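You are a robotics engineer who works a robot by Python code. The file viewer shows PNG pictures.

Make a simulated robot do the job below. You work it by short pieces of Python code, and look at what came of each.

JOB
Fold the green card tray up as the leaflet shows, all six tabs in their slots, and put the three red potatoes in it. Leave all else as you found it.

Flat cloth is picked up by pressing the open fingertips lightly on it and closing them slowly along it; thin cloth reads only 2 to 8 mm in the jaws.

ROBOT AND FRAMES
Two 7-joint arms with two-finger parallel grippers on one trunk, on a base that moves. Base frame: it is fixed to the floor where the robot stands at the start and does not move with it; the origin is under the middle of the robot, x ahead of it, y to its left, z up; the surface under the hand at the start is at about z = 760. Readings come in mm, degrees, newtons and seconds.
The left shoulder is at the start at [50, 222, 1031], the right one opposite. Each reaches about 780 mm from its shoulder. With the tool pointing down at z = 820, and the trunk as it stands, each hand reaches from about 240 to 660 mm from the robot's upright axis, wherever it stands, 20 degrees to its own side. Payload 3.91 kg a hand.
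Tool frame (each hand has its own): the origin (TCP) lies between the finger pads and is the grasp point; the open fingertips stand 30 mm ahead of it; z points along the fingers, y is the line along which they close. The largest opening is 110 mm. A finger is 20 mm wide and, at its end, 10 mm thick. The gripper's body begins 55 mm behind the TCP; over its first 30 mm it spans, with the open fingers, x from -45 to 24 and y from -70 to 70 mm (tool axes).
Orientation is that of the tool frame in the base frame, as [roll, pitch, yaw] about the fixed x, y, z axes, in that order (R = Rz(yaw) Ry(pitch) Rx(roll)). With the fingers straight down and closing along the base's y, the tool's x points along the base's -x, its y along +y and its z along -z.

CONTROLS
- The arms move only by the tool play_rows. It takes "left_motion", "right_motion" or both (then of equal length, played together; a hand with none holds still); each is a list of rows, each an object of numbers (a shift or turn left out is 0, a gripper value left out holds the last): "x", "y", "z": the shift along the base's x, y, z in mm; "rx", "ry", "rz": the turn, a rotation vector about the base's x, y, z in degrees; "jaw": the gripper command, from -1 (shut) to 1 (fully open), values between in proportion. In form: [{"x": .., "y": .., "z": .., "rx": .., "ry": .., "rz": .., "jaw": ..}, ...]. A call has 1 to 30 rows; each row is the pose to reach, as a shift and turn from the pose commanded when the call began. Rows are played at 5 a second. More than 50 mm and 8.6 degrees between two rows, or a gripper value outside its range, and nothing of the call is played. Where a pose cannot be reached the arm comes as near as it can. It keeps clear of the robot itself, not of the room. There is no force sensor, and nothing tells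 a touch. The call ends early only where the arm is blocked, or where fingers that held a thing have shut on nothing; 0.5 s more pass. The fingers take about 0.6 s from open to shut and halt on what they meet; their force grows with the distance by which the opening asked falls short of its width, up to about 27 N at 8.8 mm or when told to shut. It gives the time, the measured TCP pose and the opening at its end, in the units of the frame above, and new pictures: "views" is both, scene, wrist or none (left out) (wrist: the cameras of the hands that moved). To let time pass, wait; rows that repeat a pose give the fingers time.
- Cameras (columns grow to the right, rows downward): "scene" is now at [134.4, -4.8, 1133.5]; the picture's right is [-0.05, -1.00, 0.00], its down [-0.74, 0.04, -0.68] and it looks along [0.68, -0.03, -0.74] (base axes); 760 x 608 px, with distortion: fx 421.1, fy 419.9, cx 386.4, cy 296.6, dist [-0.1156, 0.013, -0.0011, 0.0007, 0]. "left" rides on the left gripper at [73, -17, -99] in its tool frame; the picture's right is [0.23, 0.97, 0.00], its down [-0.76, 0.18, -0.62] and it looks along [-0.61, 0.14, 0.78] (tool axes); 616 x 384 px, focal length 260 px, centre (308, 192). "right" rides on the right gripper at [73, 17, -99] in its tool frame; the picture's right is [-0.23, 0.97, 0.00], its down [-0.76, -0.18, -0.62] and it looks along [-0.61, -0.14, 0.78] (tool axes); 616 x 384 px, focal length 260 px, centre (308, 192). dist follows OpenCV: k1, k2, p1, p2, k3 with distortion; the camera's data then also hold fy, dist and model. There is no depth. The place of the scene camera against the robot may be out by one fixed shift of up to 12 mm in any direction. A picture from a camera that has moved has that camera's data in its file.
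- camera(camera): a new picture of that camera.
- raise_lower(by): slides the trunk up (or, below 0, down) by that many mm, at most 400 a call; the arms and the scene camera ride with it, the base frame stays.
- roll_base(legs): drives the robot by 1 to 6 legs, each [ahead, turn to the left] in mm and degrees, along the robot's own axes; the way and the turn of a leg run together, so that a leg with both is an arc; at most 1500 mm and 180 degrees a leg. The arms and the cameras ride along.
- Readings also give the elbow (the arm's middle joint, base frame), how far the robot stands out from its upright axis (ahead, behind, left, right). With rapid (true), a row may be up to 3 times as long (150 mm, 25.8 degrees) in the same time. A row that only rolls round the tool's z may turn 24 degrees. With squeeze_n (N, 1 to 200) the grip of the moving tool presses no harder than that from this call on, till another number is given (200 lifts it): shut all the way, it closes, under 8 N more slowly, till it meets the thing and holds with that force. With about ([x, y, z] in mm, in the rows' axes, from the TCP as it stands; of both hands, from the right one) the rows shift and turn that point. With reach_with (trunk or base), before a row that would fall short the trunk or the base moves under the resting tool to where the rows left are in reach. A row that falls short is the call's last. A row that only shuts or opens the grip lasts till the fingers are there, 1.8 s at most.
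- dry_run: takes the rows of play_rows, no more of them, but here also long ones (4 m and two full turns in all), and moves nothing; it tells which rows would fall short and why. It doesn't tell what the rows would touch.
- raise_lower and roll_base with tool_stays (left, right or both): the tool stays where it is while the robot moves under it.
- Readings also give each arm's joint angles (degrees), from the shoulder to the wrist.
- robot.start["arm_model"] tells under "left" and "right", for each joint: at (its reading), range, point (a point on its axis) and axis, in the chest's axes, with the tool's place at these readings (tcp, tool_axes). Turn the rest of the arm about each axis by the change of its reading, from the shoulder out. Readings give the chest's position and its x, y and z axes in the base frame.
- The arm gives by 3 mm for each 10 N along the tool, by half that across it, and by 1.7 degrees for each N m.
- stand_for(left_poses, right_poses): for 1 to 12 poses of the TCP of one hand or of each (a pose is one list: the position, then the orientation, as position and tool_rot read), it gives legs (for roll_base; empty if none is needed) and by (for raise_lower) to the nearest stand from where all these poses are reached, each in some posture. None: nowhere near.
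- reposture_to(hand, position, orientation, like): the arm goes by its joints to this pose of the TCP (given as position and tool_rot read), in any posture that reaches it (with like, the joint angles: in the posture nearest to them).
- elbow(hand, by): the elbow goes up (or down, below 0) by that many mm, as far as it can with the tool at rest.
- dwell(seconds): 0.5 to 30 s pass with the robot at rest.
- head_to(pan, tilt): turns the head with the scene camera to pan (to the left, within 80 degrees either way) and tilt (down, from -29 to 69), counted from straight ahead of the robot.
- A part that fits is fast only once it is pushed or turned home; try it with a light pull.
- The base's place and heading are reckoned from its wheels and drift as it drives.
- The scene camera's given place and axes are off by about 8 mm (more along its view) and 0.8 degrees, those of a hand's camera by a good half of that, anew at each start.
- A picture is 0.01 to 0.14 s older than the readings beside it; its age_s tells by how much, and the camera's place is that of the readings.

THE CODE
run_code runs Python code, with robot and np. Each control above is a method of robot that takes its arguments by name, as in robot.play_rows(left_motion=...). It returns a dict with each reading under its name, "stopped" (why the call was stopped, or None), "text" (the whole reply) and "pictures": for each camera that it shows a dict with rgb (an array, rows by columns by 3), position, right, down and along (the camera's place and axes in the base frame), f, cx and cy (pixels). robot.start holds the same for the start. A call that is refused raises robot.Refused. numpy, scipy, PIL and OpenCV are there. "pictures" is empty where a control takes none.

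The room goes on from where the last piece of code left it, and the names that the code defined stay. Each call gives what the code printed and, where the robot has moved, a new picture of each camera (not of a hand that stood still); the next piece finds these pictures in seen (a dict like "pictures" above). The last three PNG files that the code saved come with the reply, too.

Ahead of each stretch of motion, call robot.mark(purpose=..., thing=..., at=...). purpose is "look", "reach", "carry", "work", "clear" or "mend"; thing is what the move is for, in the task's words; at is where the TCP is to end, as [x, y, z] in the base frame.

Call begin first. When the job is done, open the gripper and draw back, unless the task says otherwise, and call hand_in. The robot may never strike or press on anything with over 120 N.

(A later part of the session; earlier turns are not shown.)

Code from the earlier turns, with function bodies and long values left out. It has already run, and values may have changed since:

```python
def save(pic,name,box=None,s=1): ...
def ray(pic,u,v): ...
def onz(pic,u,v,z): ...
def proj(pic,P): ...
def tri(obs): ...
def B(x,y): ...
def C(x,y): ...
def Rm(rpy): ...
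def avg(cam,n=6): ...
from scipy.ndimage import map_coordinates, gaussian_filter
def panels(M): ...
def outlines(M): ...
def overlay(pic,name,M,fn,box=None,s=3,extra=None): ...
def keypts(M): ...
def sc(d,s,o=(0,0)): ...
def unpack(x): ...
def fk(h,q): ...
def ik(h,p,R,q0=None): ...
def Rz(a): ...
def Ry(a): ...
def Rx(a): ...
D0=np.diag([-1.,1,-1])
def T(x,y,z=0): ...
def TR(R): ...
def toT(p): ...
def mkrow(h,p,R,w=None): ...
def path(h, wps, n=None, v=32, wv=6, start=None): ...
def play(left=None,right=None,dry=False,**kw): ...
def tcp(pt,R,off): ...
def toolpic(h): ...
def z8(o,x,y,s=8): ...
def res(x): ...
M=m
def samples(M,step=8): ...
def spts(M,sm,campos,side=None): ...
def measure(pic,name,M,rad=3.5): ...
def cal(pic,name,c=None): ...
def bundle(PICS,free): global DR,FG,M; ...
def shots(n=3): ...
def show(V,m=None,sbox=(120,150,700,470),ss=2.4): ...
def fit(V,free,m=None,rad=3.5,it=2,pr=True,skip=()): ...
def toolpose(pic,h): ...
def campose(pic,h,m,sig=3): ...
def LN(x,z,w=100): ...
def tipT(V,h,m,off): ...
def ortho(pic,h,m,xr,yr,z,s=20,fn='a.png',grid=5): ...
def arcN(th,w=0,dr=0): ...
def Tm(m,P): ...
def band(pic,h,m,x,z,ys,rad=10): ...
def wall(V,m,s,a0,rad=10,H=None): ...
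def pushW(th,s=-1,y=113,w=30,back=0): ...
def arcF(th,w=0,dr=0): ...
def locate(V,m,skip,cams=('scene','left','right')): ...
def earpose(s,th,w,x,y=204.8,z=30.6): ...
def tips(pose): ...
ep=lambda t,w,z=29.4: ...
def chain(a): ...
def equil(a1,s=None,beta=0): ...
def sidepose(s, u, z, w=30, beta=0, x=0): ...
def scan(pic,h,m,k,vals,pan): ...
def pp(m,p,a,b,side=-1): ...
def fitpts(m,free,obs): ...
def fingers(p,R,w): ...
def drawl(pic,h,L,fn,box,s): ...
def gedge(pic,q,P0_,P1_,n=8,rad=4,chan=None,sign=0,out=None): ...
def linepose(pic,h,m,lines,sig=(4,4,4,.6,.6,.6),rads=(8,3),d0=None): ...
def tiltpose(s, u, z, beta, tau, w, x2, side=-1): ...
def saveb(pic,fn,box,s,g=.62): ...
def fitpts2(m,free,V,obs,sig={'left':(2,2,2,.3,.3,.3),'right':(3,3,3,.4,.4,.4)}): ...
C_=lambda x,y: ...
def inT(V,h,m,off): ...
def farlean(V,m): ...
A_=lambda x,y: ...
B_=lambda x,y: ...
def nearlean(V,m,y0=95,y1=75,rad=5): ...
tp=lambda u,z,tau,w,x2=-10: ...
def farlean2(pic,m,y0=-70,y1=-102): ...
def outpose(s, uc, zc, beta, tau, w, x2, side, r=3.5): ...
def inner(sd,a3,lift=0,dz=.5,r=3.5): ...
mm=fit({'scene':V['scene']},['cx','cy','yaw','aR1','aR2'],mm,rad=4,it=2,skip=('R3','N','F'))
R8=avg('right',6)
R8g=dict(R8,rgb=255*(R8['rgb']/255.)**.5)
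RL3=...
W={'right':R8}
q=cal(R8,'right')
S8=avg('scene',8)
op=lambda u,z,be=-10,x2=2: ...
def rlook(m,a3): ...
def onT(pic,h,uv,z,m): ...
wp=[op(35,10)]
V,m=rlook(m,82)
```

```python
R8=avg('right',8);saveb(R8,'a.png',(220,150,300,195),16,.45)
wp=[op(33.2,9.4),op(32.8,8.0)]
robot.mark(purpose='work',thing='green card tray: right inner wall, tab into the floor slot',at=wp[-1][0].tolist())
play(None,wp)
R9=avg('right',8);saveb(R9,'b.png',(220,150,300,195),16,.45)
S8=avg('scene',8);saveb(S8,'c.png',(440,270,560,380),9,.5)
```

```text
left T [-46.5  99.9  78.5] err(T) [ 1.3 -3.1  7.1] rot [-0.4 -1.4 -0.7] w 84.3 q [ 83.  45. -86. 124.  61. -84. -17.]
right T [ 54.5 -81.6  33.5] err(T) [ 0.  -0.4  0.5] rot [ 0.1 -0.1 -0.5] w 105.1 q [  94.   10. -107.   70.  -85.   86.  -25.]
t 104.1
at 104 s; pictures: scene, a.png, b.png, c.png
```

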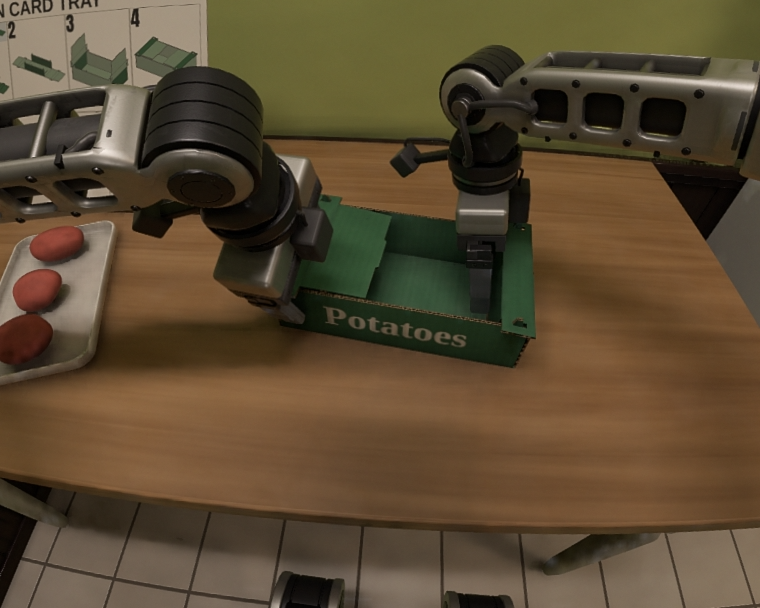

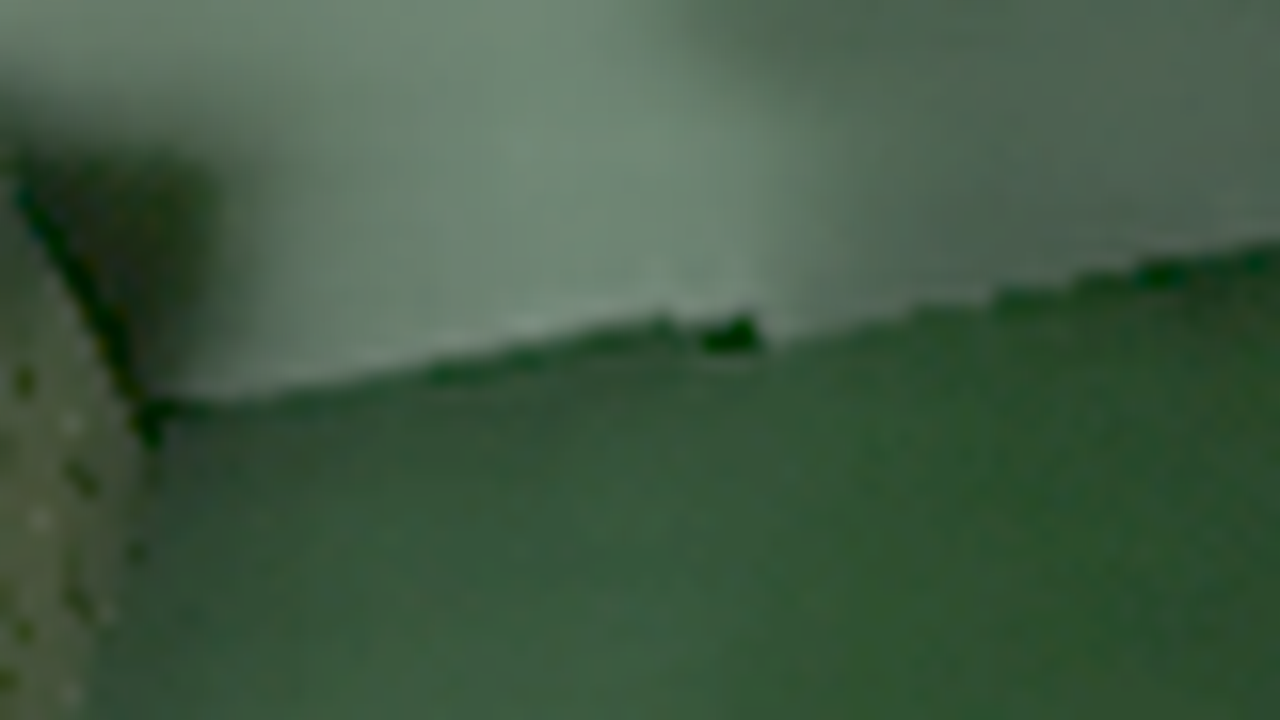

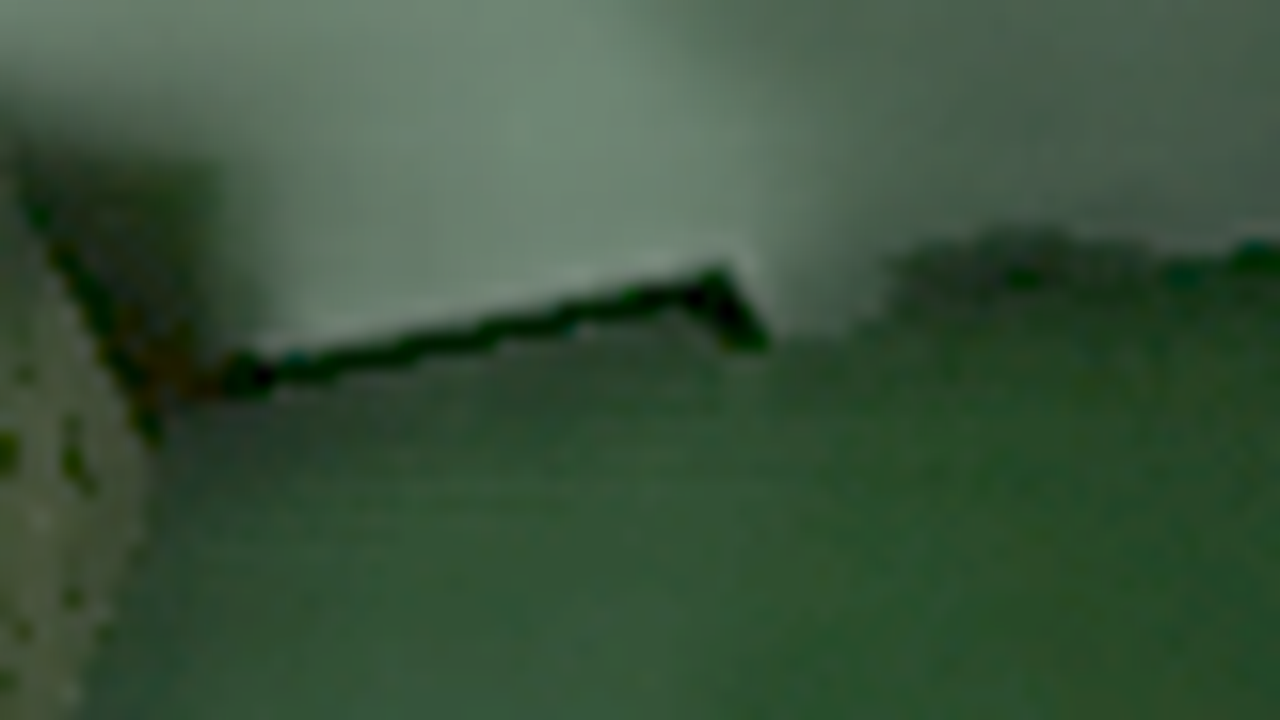

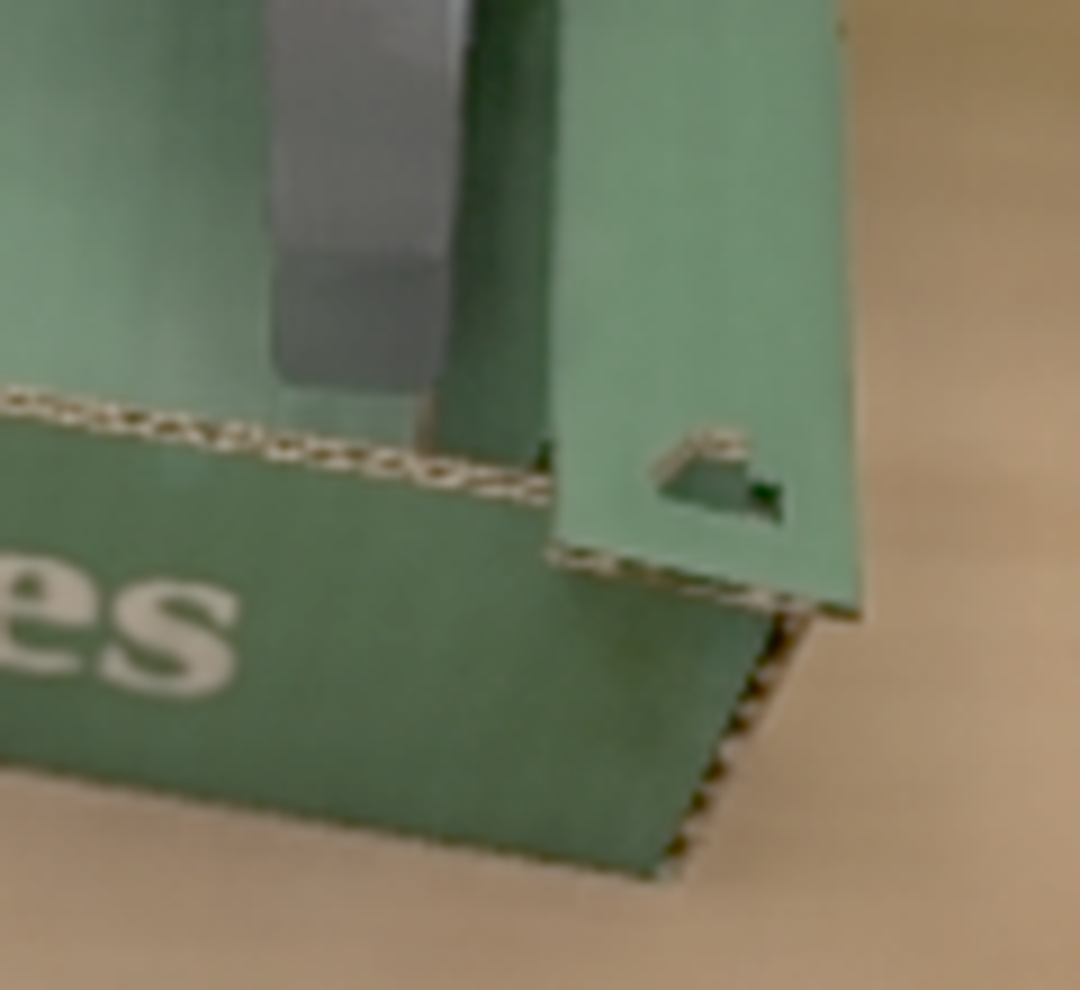

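```python
wp=[op(33.6,7.0,-8),op(34.8,6.6,-7),op(37,7.2,-7),op(42,13,-7)]
robot.mark(purpose='work',thing='green card tray: seat the right inner wall tab and ease off',at=wp[-1][0].tolist())
play(None,wp)
R10=avg('right',8);saveb(R10,'b.png',(220,150,300,195),16,.45)
S9=avg('scene',8);saveb(S9,'c.png',(440,270,560,380),9,.5)
```

```text
left T [-46.4 100.1  78.4] err(T) [ 1.4 -2.9  7. ] rot [-0.4 -1.4 -0.7] w 84.3 q [ 83.  45. -86. 124.  61. -84. -17.]
right T [ 54.  -74.1  39.6] err(T) [-0.5 -0.8  1.1] rot [ 0.3  0.2 -0.4] w 105.1 q [  94.   11. -105.   71.  -84.   84.  -25.]
t 105.2
at 105 s; pictures: scene, right, b.png, c.png
```

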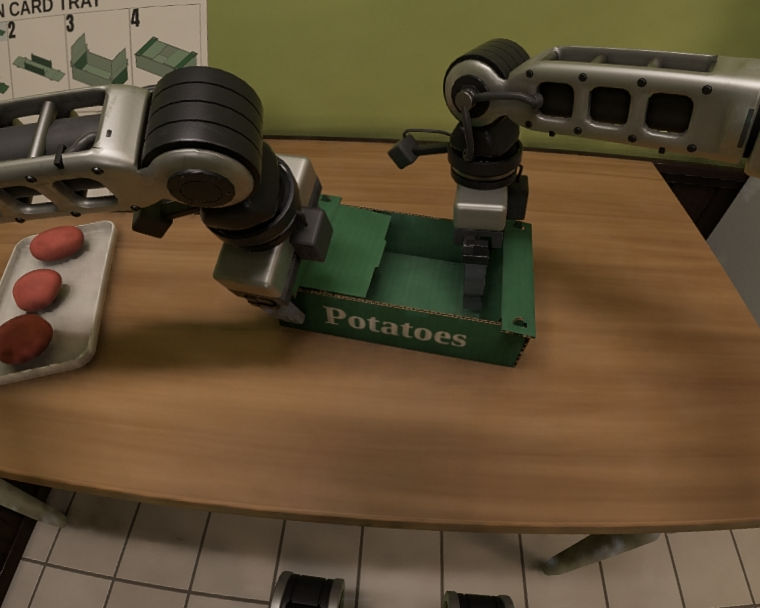

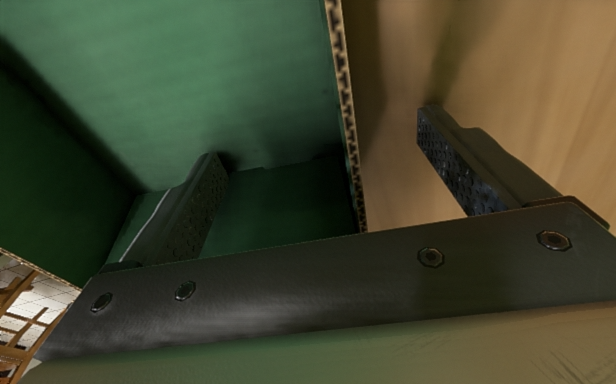

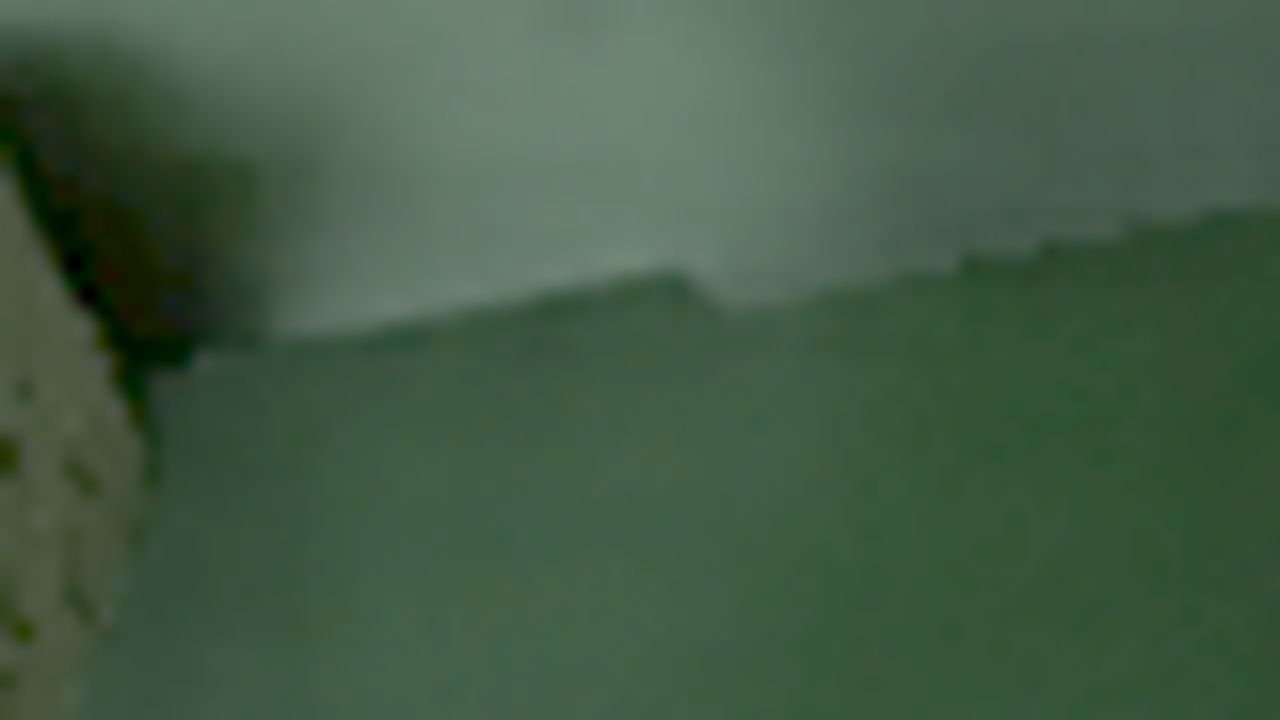

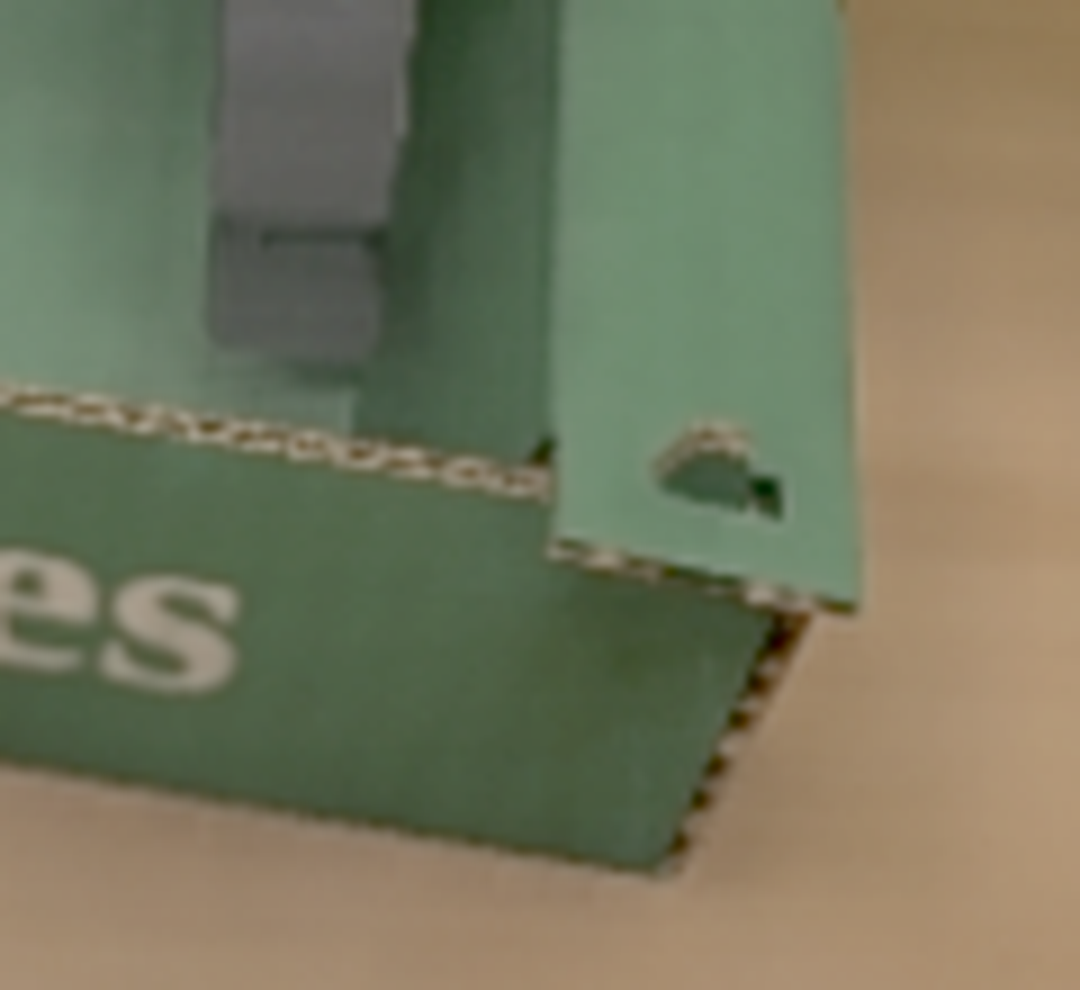

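```python
def seatpose(s,u,z,tau,psi,w,x,beta=0):
    # outer, pad-side tip corner of the lower (near) finger at (x,u,z); the upper finger swings out over the ledge by psi
    R=TR(Rz(s*psi)@Rx(-s*beta)@Ry(-tau)@Rz(-90)@D0);return (tcp(T(x,s*(125-u),z),R,(10*s,-w/2,30)),R,w)
def both(pose,s):
    p,R,w=pose;return toT(p+R@[10*s,-w/2,30]),toT(p+R@[10*s,w/2,30])
sp=lambda u,z,tau=35,psi=12,w=86,x=-9.5,be=0:seatpose(-1,u,z,tau,psi,w,x,be)
wp=[sp(38.5,16,16,0,105,-1,-7),sp(38.3,23,31,2,103,-6,-6),sp(37.5,25,35,6,86,-9,-3),sp(35,24.8,35,11,86),sp(32,24.5)]
rows=path('right',wp,13)
for r_ in rows: print(*both(r_,-1),round(r_[2]))
play(None,rows,dry=True)
```

```text
[  1.7 -86.8  10.8] [106.7 -86.1  14.7] 105
[  1.3 -86.8  11.8] [105.9 -85.1  20.8] 105
[  0.8 -86.7  13. ] [104.7 -84.2  27.9] 105
[ -0.  -86.7  14.4] [102.7 -83.4  36. ] 105
[ -1.  -86.5  16. ] [ 99.9 -83.   44.8] 105
[ -1.9 -86.2  18.6] [ 96.3 -82.7  55. ] 105
[ -3.  -86.1  21.7] [ 91.6 -82.8  65.7] 104
[ -4.7 -86.3  23.3] [ 85.7 -83.5  73.7] 104
[ -7.2 -87.1  23.1] [ 76.  -86.2  76.1] 99
[ -8.8 -87.6  25. ] [ 62.  -91.7  74.3] 86
[ -9.6 -87.7  24.8] [ 60.2 -96.8  74.3] 86
[ -9.5 -89.6  24.8] [  59.7 -102.6   74.2] 86
[ -9.5 -93.   24.5] [  59.4 -107.6   73.8] 86
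every row is in reach
at 105 s; pictures: scene
```

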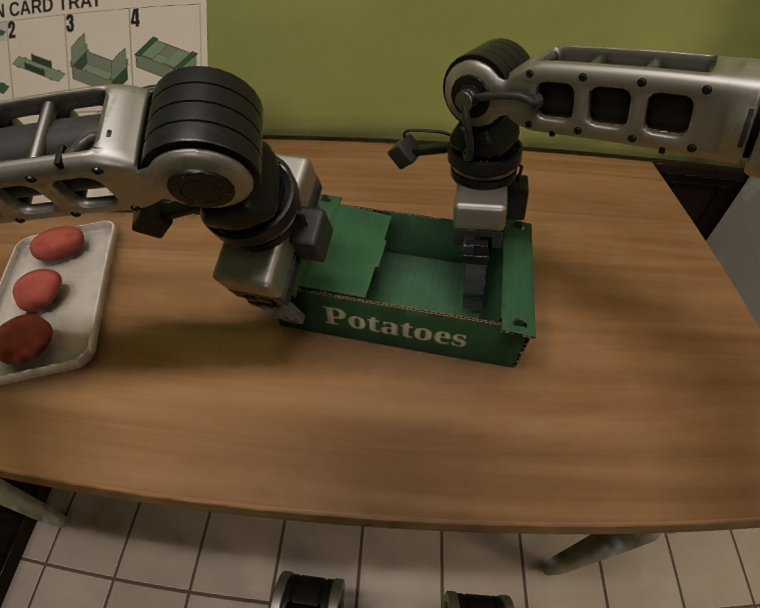

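```python
wp=[sp(37.6,17,16,0,100,0,-7),sp(36.3,24,31,2,91,-4,-6),sp(35.8,25,35,6,86,-7,-3),sp(34.3,24.8,35,11,86),sp(32,24.5)]
rows=path('right',wp,13)
robot.mark(purpose='mend',thing='green card tray: hold the right inner wall over its slot, other finger over the ledge',at=wp[-1][0].tolist())
play(None,rows)
R10=avg('right',8);saveb(R10,'b.png',(150,60,450,240),4.5,.45)
S9=avg('scene',8);saveb(S9,'c.png',(380,170,580,380),5,.5)
print(inT({'right':R10},'right',M,(-10,-43,30)),inT({'right':R10},'right',M,(-10,43,30)))
```

```text
left T [-47.3 100.7  78.2] err(T) [ 0.5 -2.3  6.8] rot [-0.5 -1.5 -0.6] w 84.3 q [ 83.  45. -86. 124.  62. -84. -17.]
right T [ 10.2 -87.3  73.9] err(T) [-0.  -0.3  0.2] rot [ 0.2 -0.2 -0.2] w 86.6 q [ 104.   18. -113.  111. -117.   81.   26.]
t 108.3
[ -9.8 -90.9  25.1] [  58.8 -105.9   74.6]
at 108 s; pictures: scene, right, b.png, c.png
```

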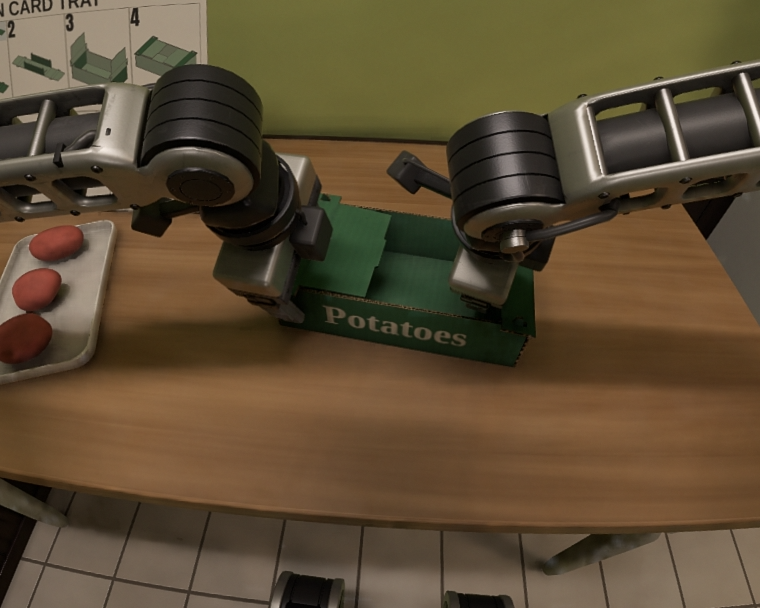

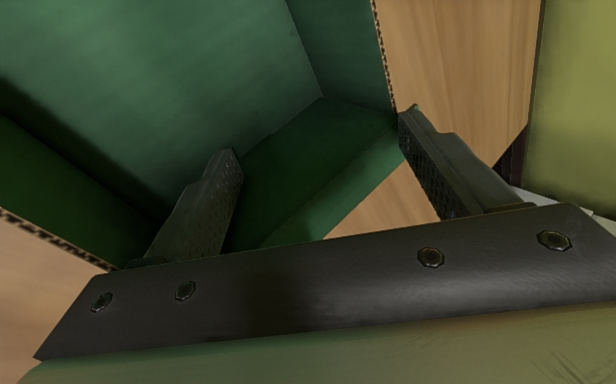

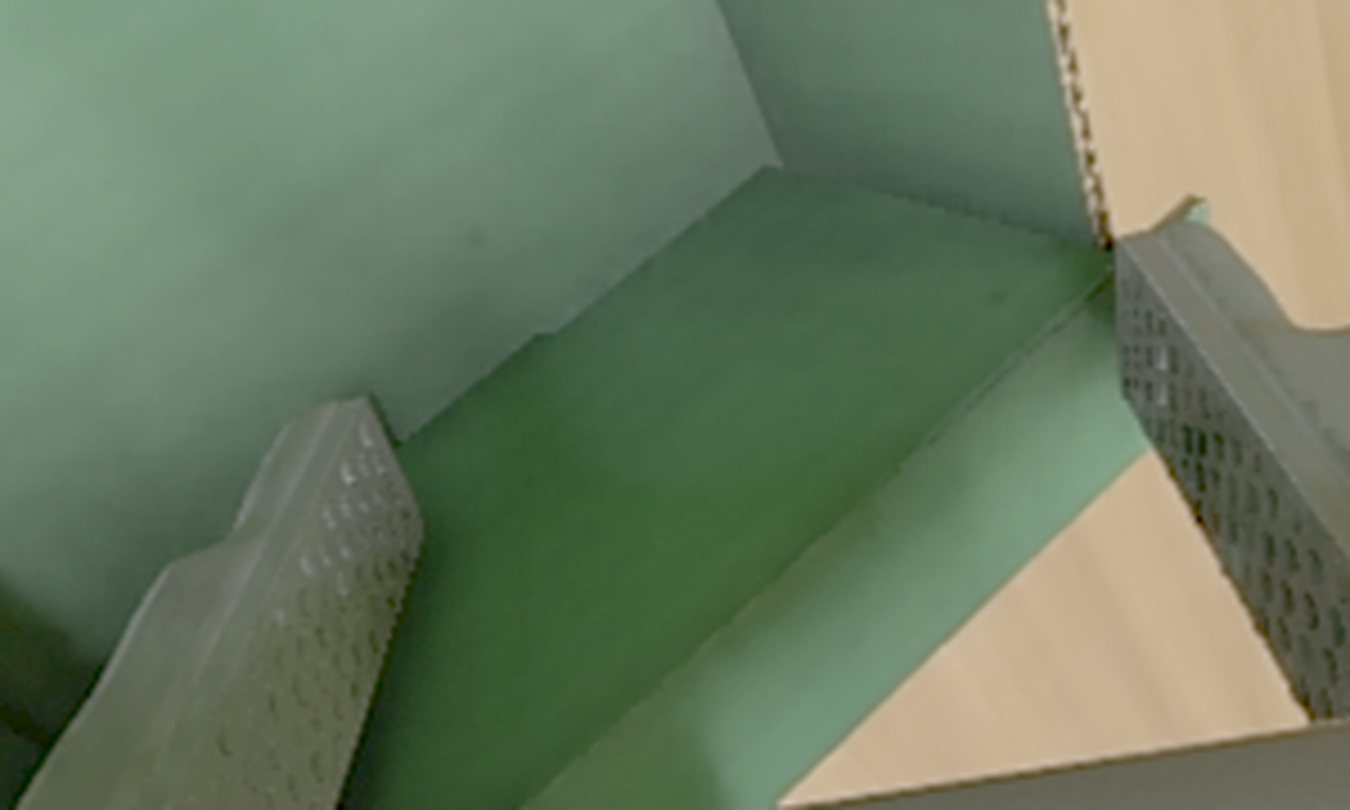

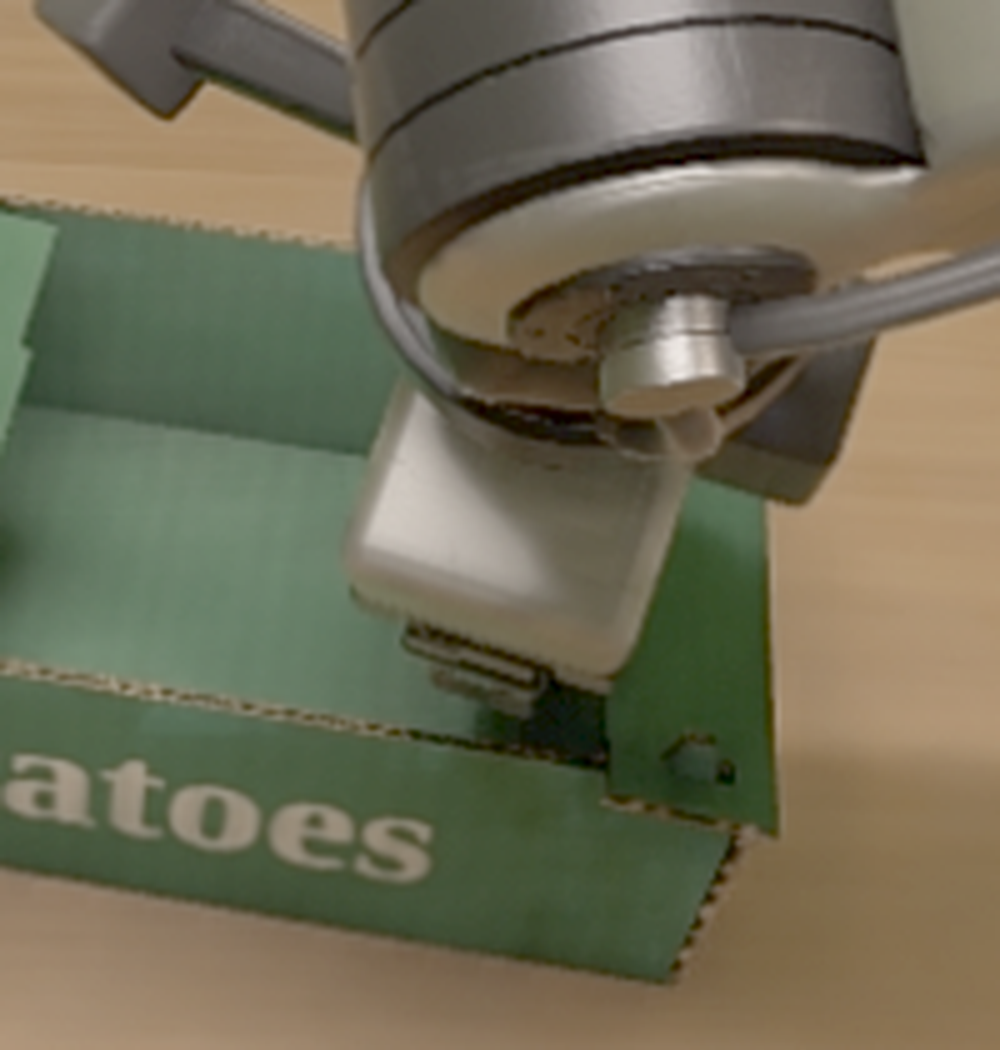

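```python
def spot(pic,uv,r=5):
    im=gaussian_filter(pic['rgb'][...,1].astype(float),1.2)-gaussian_filter(pic['rgb'][...,1].astype(float),4)
    x,y=int(uv[0]),int(uv[1]);sub=im[y-r:y+r+1,x-r:x+r+1];wgt=np.clip(-sub+sub.min()*.5,0,None);Y,X=np.mgrid[y-r:y+r+1,x-r:x+r+1]
    return (X*wgt).sum()/wgt.sum(),(Y*wgt).sum()/wgt.sum()
s0=onT(R8,'right',spot(R8,(250,145)),1.45,M);c0=onT(R8,'right',(266.3,169.2),1.45,M);print(s0,c0,c0-s0)
s1=onT(R10,'right',spot(R10,(256,112)),1.45,M);c1=onT(R10,'right',(269,134),1.45,M);print(s1,c1,c1-s1)
saveb(R10,'b.png',(235,100,305,165),14,.45)
```

```text
[ 21.5 -73.8] [ 24.3 -93.6] [  2.9 -19.7]
[ 22.  -73.2] [ 22.2 -90.7] [  0.2 -17.4]
at 108 s; pictures: b.png
```

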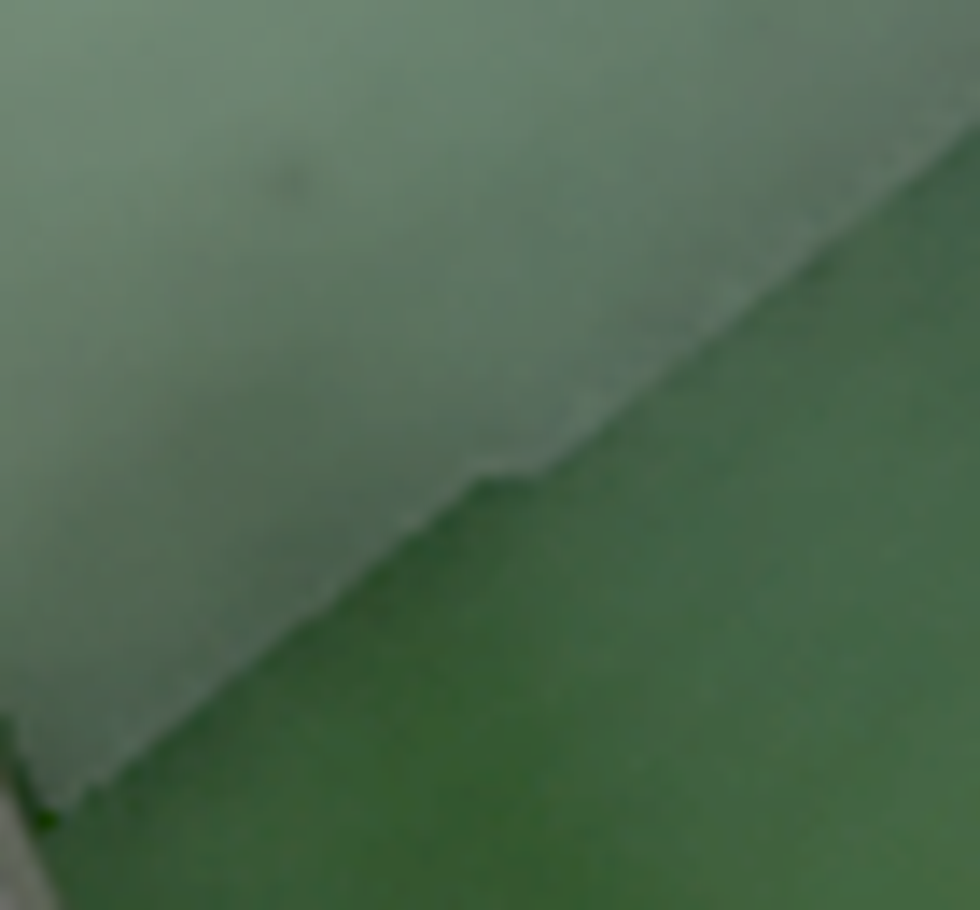

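```python
wp=[sp(30.8,23.2),sp(29.9,21.8)]
robot.mark(purpose='work',thing='green card tray: right inner wall tab over its slot',at=wp[-1][0].tolist())
play(None,wp)
R11=avg('right',8);saveb(R11,'b.png',(235,100,305,165),14,.45)
print(inT({'right':R11},'right',M,(-10,-43,30)),inT({'right':R11},'right',M,(-10,43,30)))
```

```text
left T [-47.3 100.7  78.2] err(T) [ 0.5 -2.3  6.8] rot [-0.5 -1.5 -0.6] w 84.3 q [ 83.  45. -86. 124.  62. -84. -17.]
right T [  9.3 -89.2  71.8] err(T) [-0.9 -0.1  0.8] rot [ 0.3 -0.2 -0.1] w 86.6 q [ 104.   19. -113.  111. -117.   81.   26.]
t 109.0
[-10.3 -94.   22.3] [  58.4 -108.9   71.7]
at 109 s; pictures: scene, b.png
```

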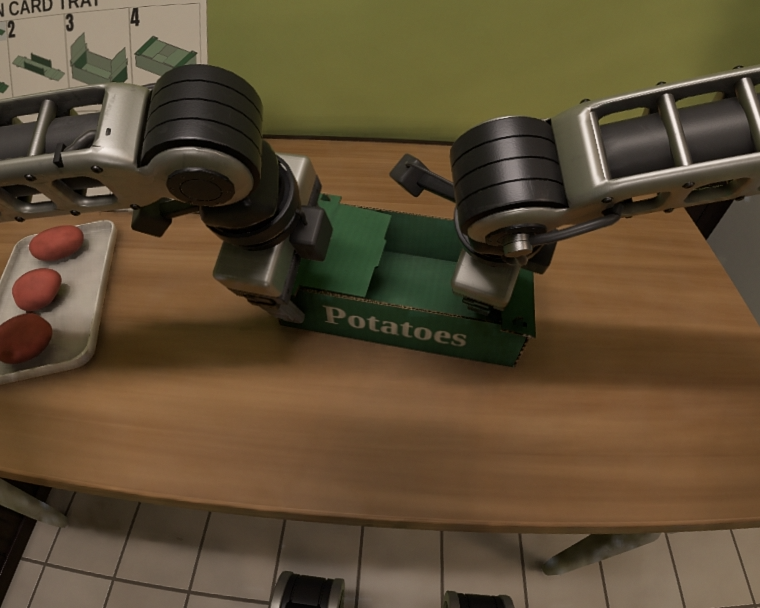

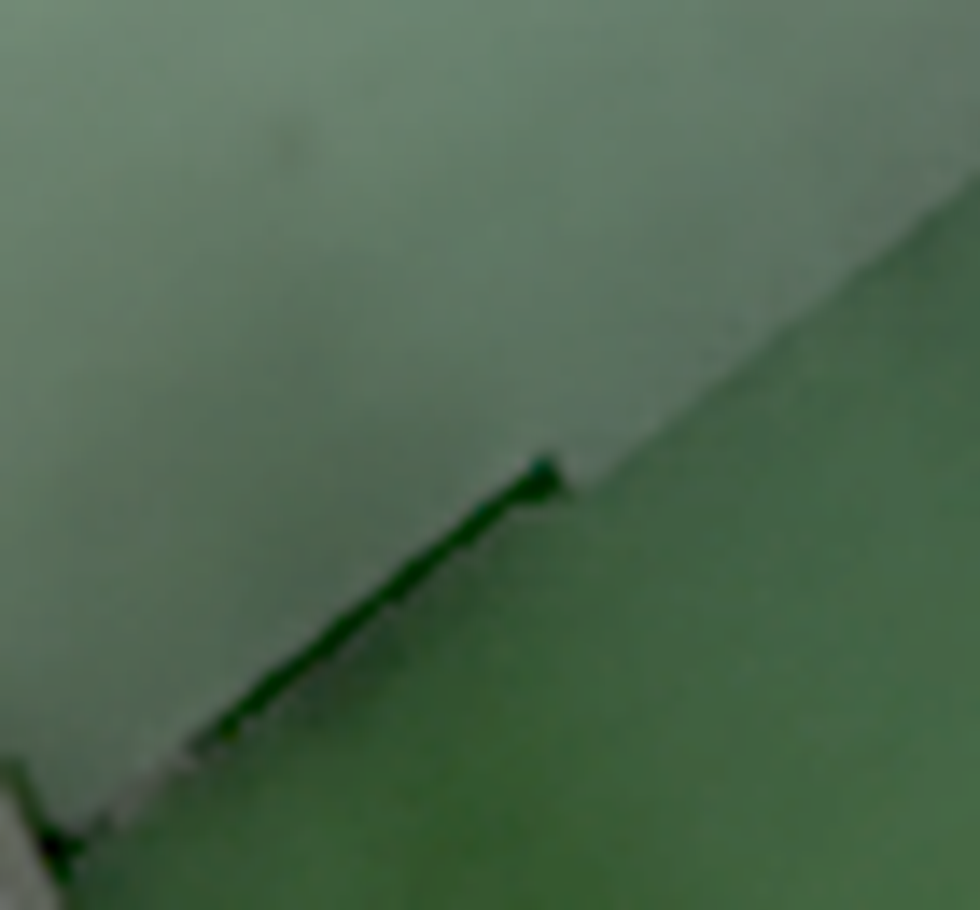

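```python
wp=[sp(30,19.5),sp(30.1,16.8),sp(30.1,14.5,x=-9)]
robot.mark(purpose='work',thing='green card tray: press the right ledge so the tab goes into the floor slot',at=wp[-1][0].tolist())
play(None,wp)
R12=avg('right',8);saveb(R12,'b.png',(235,100,305,165),14,.45);saveb(R12,'a.png',(150,60,450,240),4.5,.45)
print(inT({'right':R12},'right',M,(-10,-43,30)),inT({'right':R12},'right',M,(-10,43,30)))
S9=avg('scene',8);saveb(S9,'c.png',(440,270,560,380),9,.5)
```

```text
left T [-47.4 100.6  78.1] err(T) [ 0.4 -2.4  6.7] rot [-0.4 -1.5 -0.6] w 84.6 q [ 83.  45. -86. 124.  61. -84. -17.]
right T [  9.8 -88.6  67.7] err(T) [-0.9  0.2  4. ] rot [ 0.1 -1.3 -0.3] w 87.1 q [ 104.   18. -114.  111. -119.   81.   27.]
t 109.9
[ -8.4 -92.9  20.3] [  59.4 -107.8   71.1]
at 110 s; pictures: scene, b.png, a.png, c.png
```

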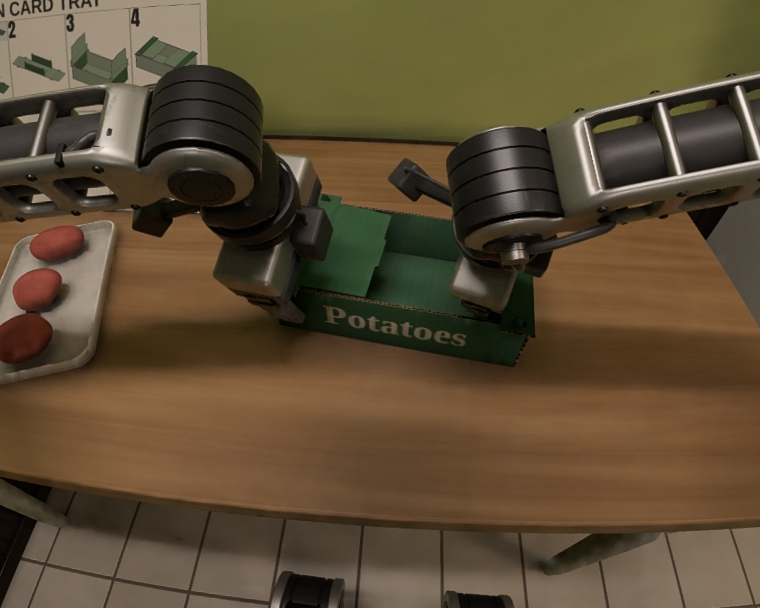

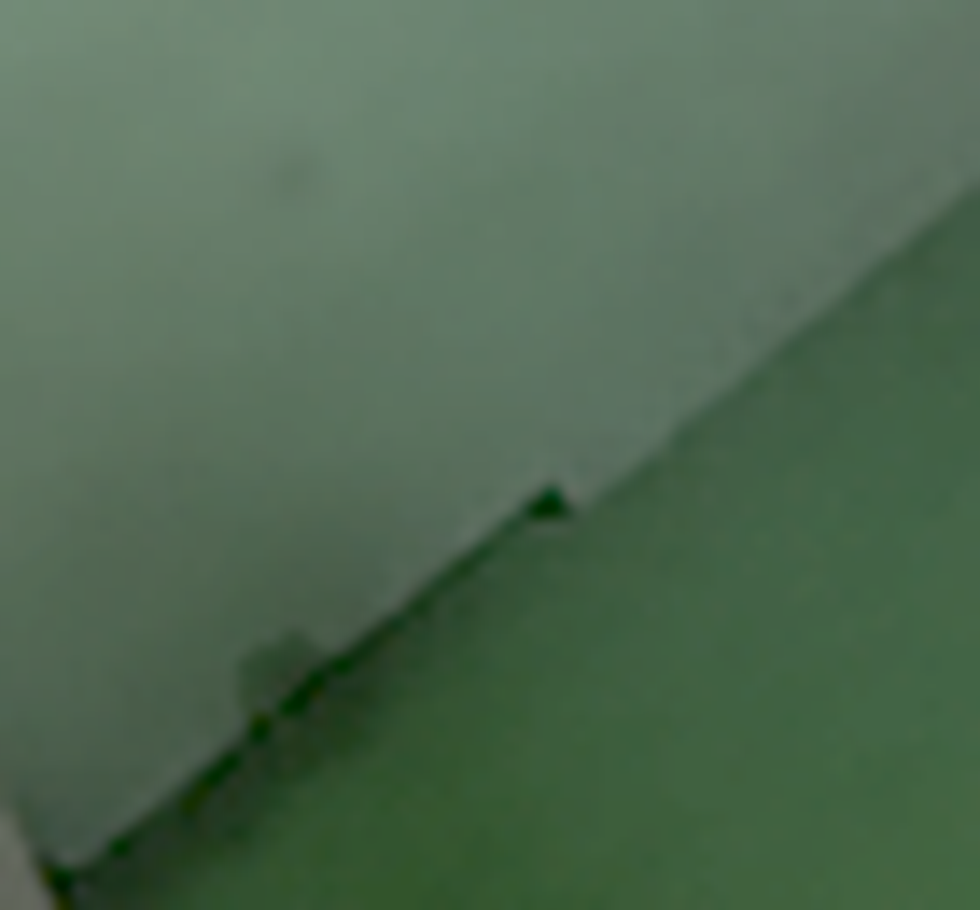

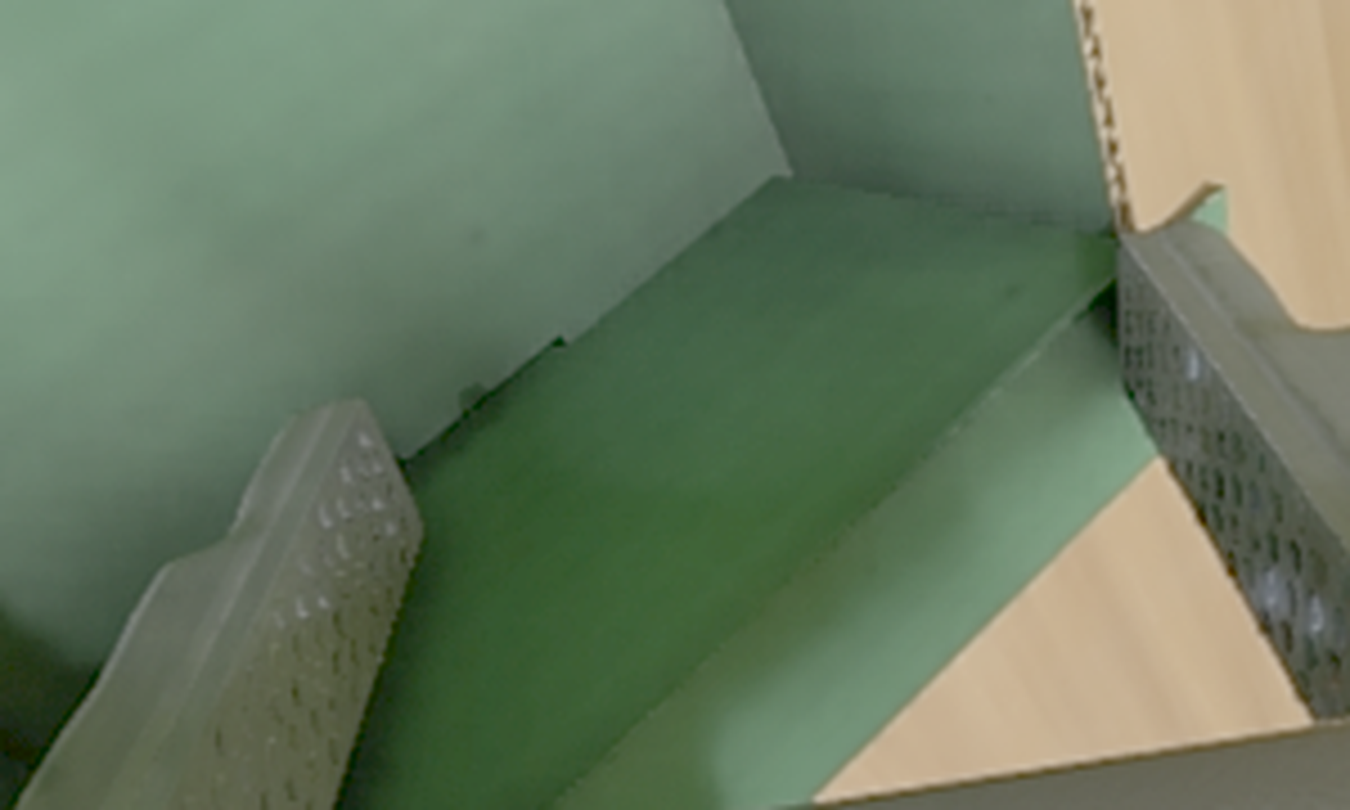

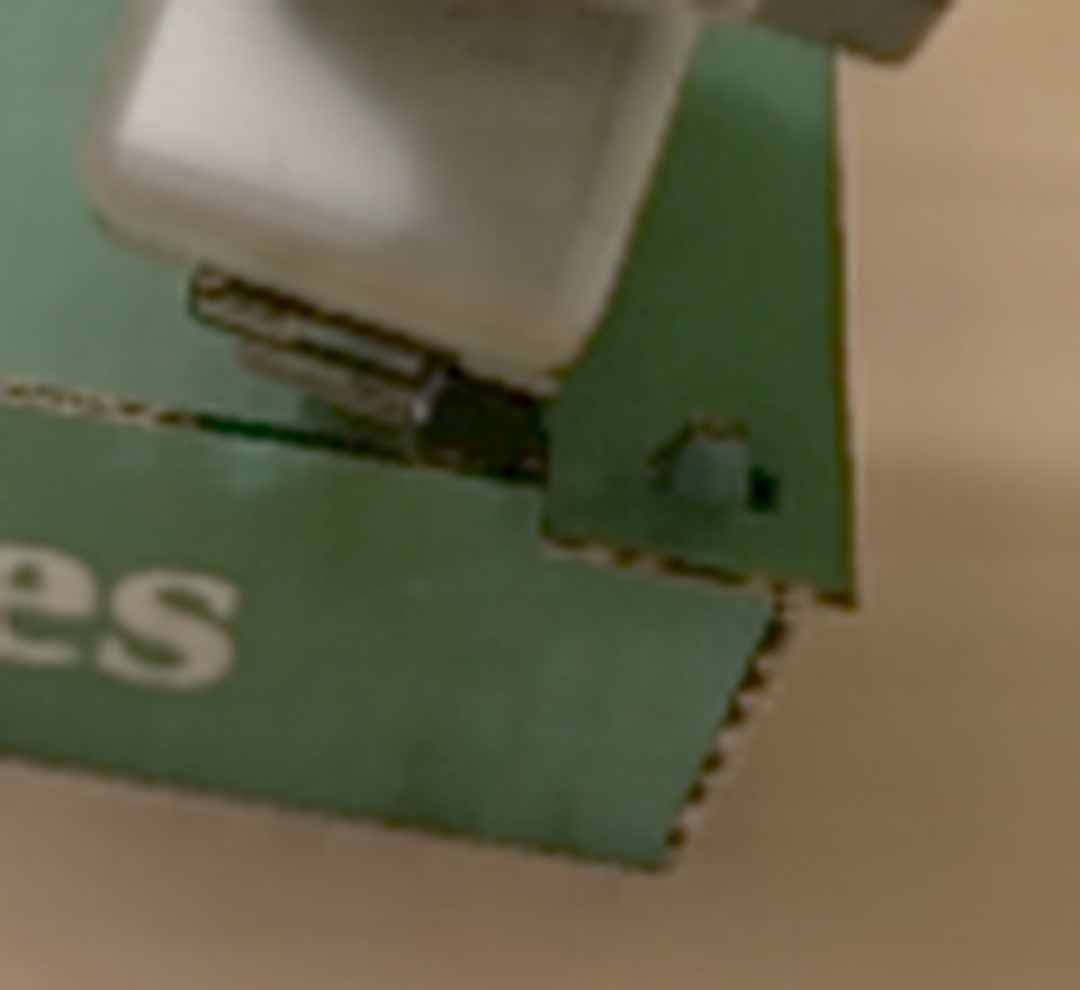

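```python
wp=[sp(29.3,16,x=-9,be=-.9),sp(28.8,15,x=-9,be=-1.5),sp(28.8,14,x=-9,be=-1.5)]
robot.mark(purpose='work',thing='green card tray: press the right inner wall tab home',at=wp[-1][0].tolist())
play(None,wp)
R13=avg('right',8);saveb(R13,'b.png',(235,100,305,165),14,.45);saveb(R13,'a.png',(150,60,450,240),4.5,.45)
print(inT({'right':R13},'right',M,(-10,-43,30)),inT({'right':R13},'right',M,(-10,43,30)))
S9=avg('scene',8);saveb(S9,'c.png',(440,270,560,380),9,.5)
```

```text
left T [-47.4 100.6  78.1] err(T) [ 0.4 -2.4  6.7] rot [-0.4 -1.5 -0.7] w 84.6 q [ 83.  45. -86. 124.  61. -84. -17.]
right T [ 10.2 -88.4  67.5] err(T) [-0.8  0.5  4.5] rot [ 0.4 -1.3 -0.3] w 87.1 q [ 104.   17. -114.  110. -118.   82.   26.]
t 110.5
[ -8.9 -94.4  21.6] [  59.2 -108.4   72.3]
at 111 s; pictures: scene, b.png, a.png, c.png
```

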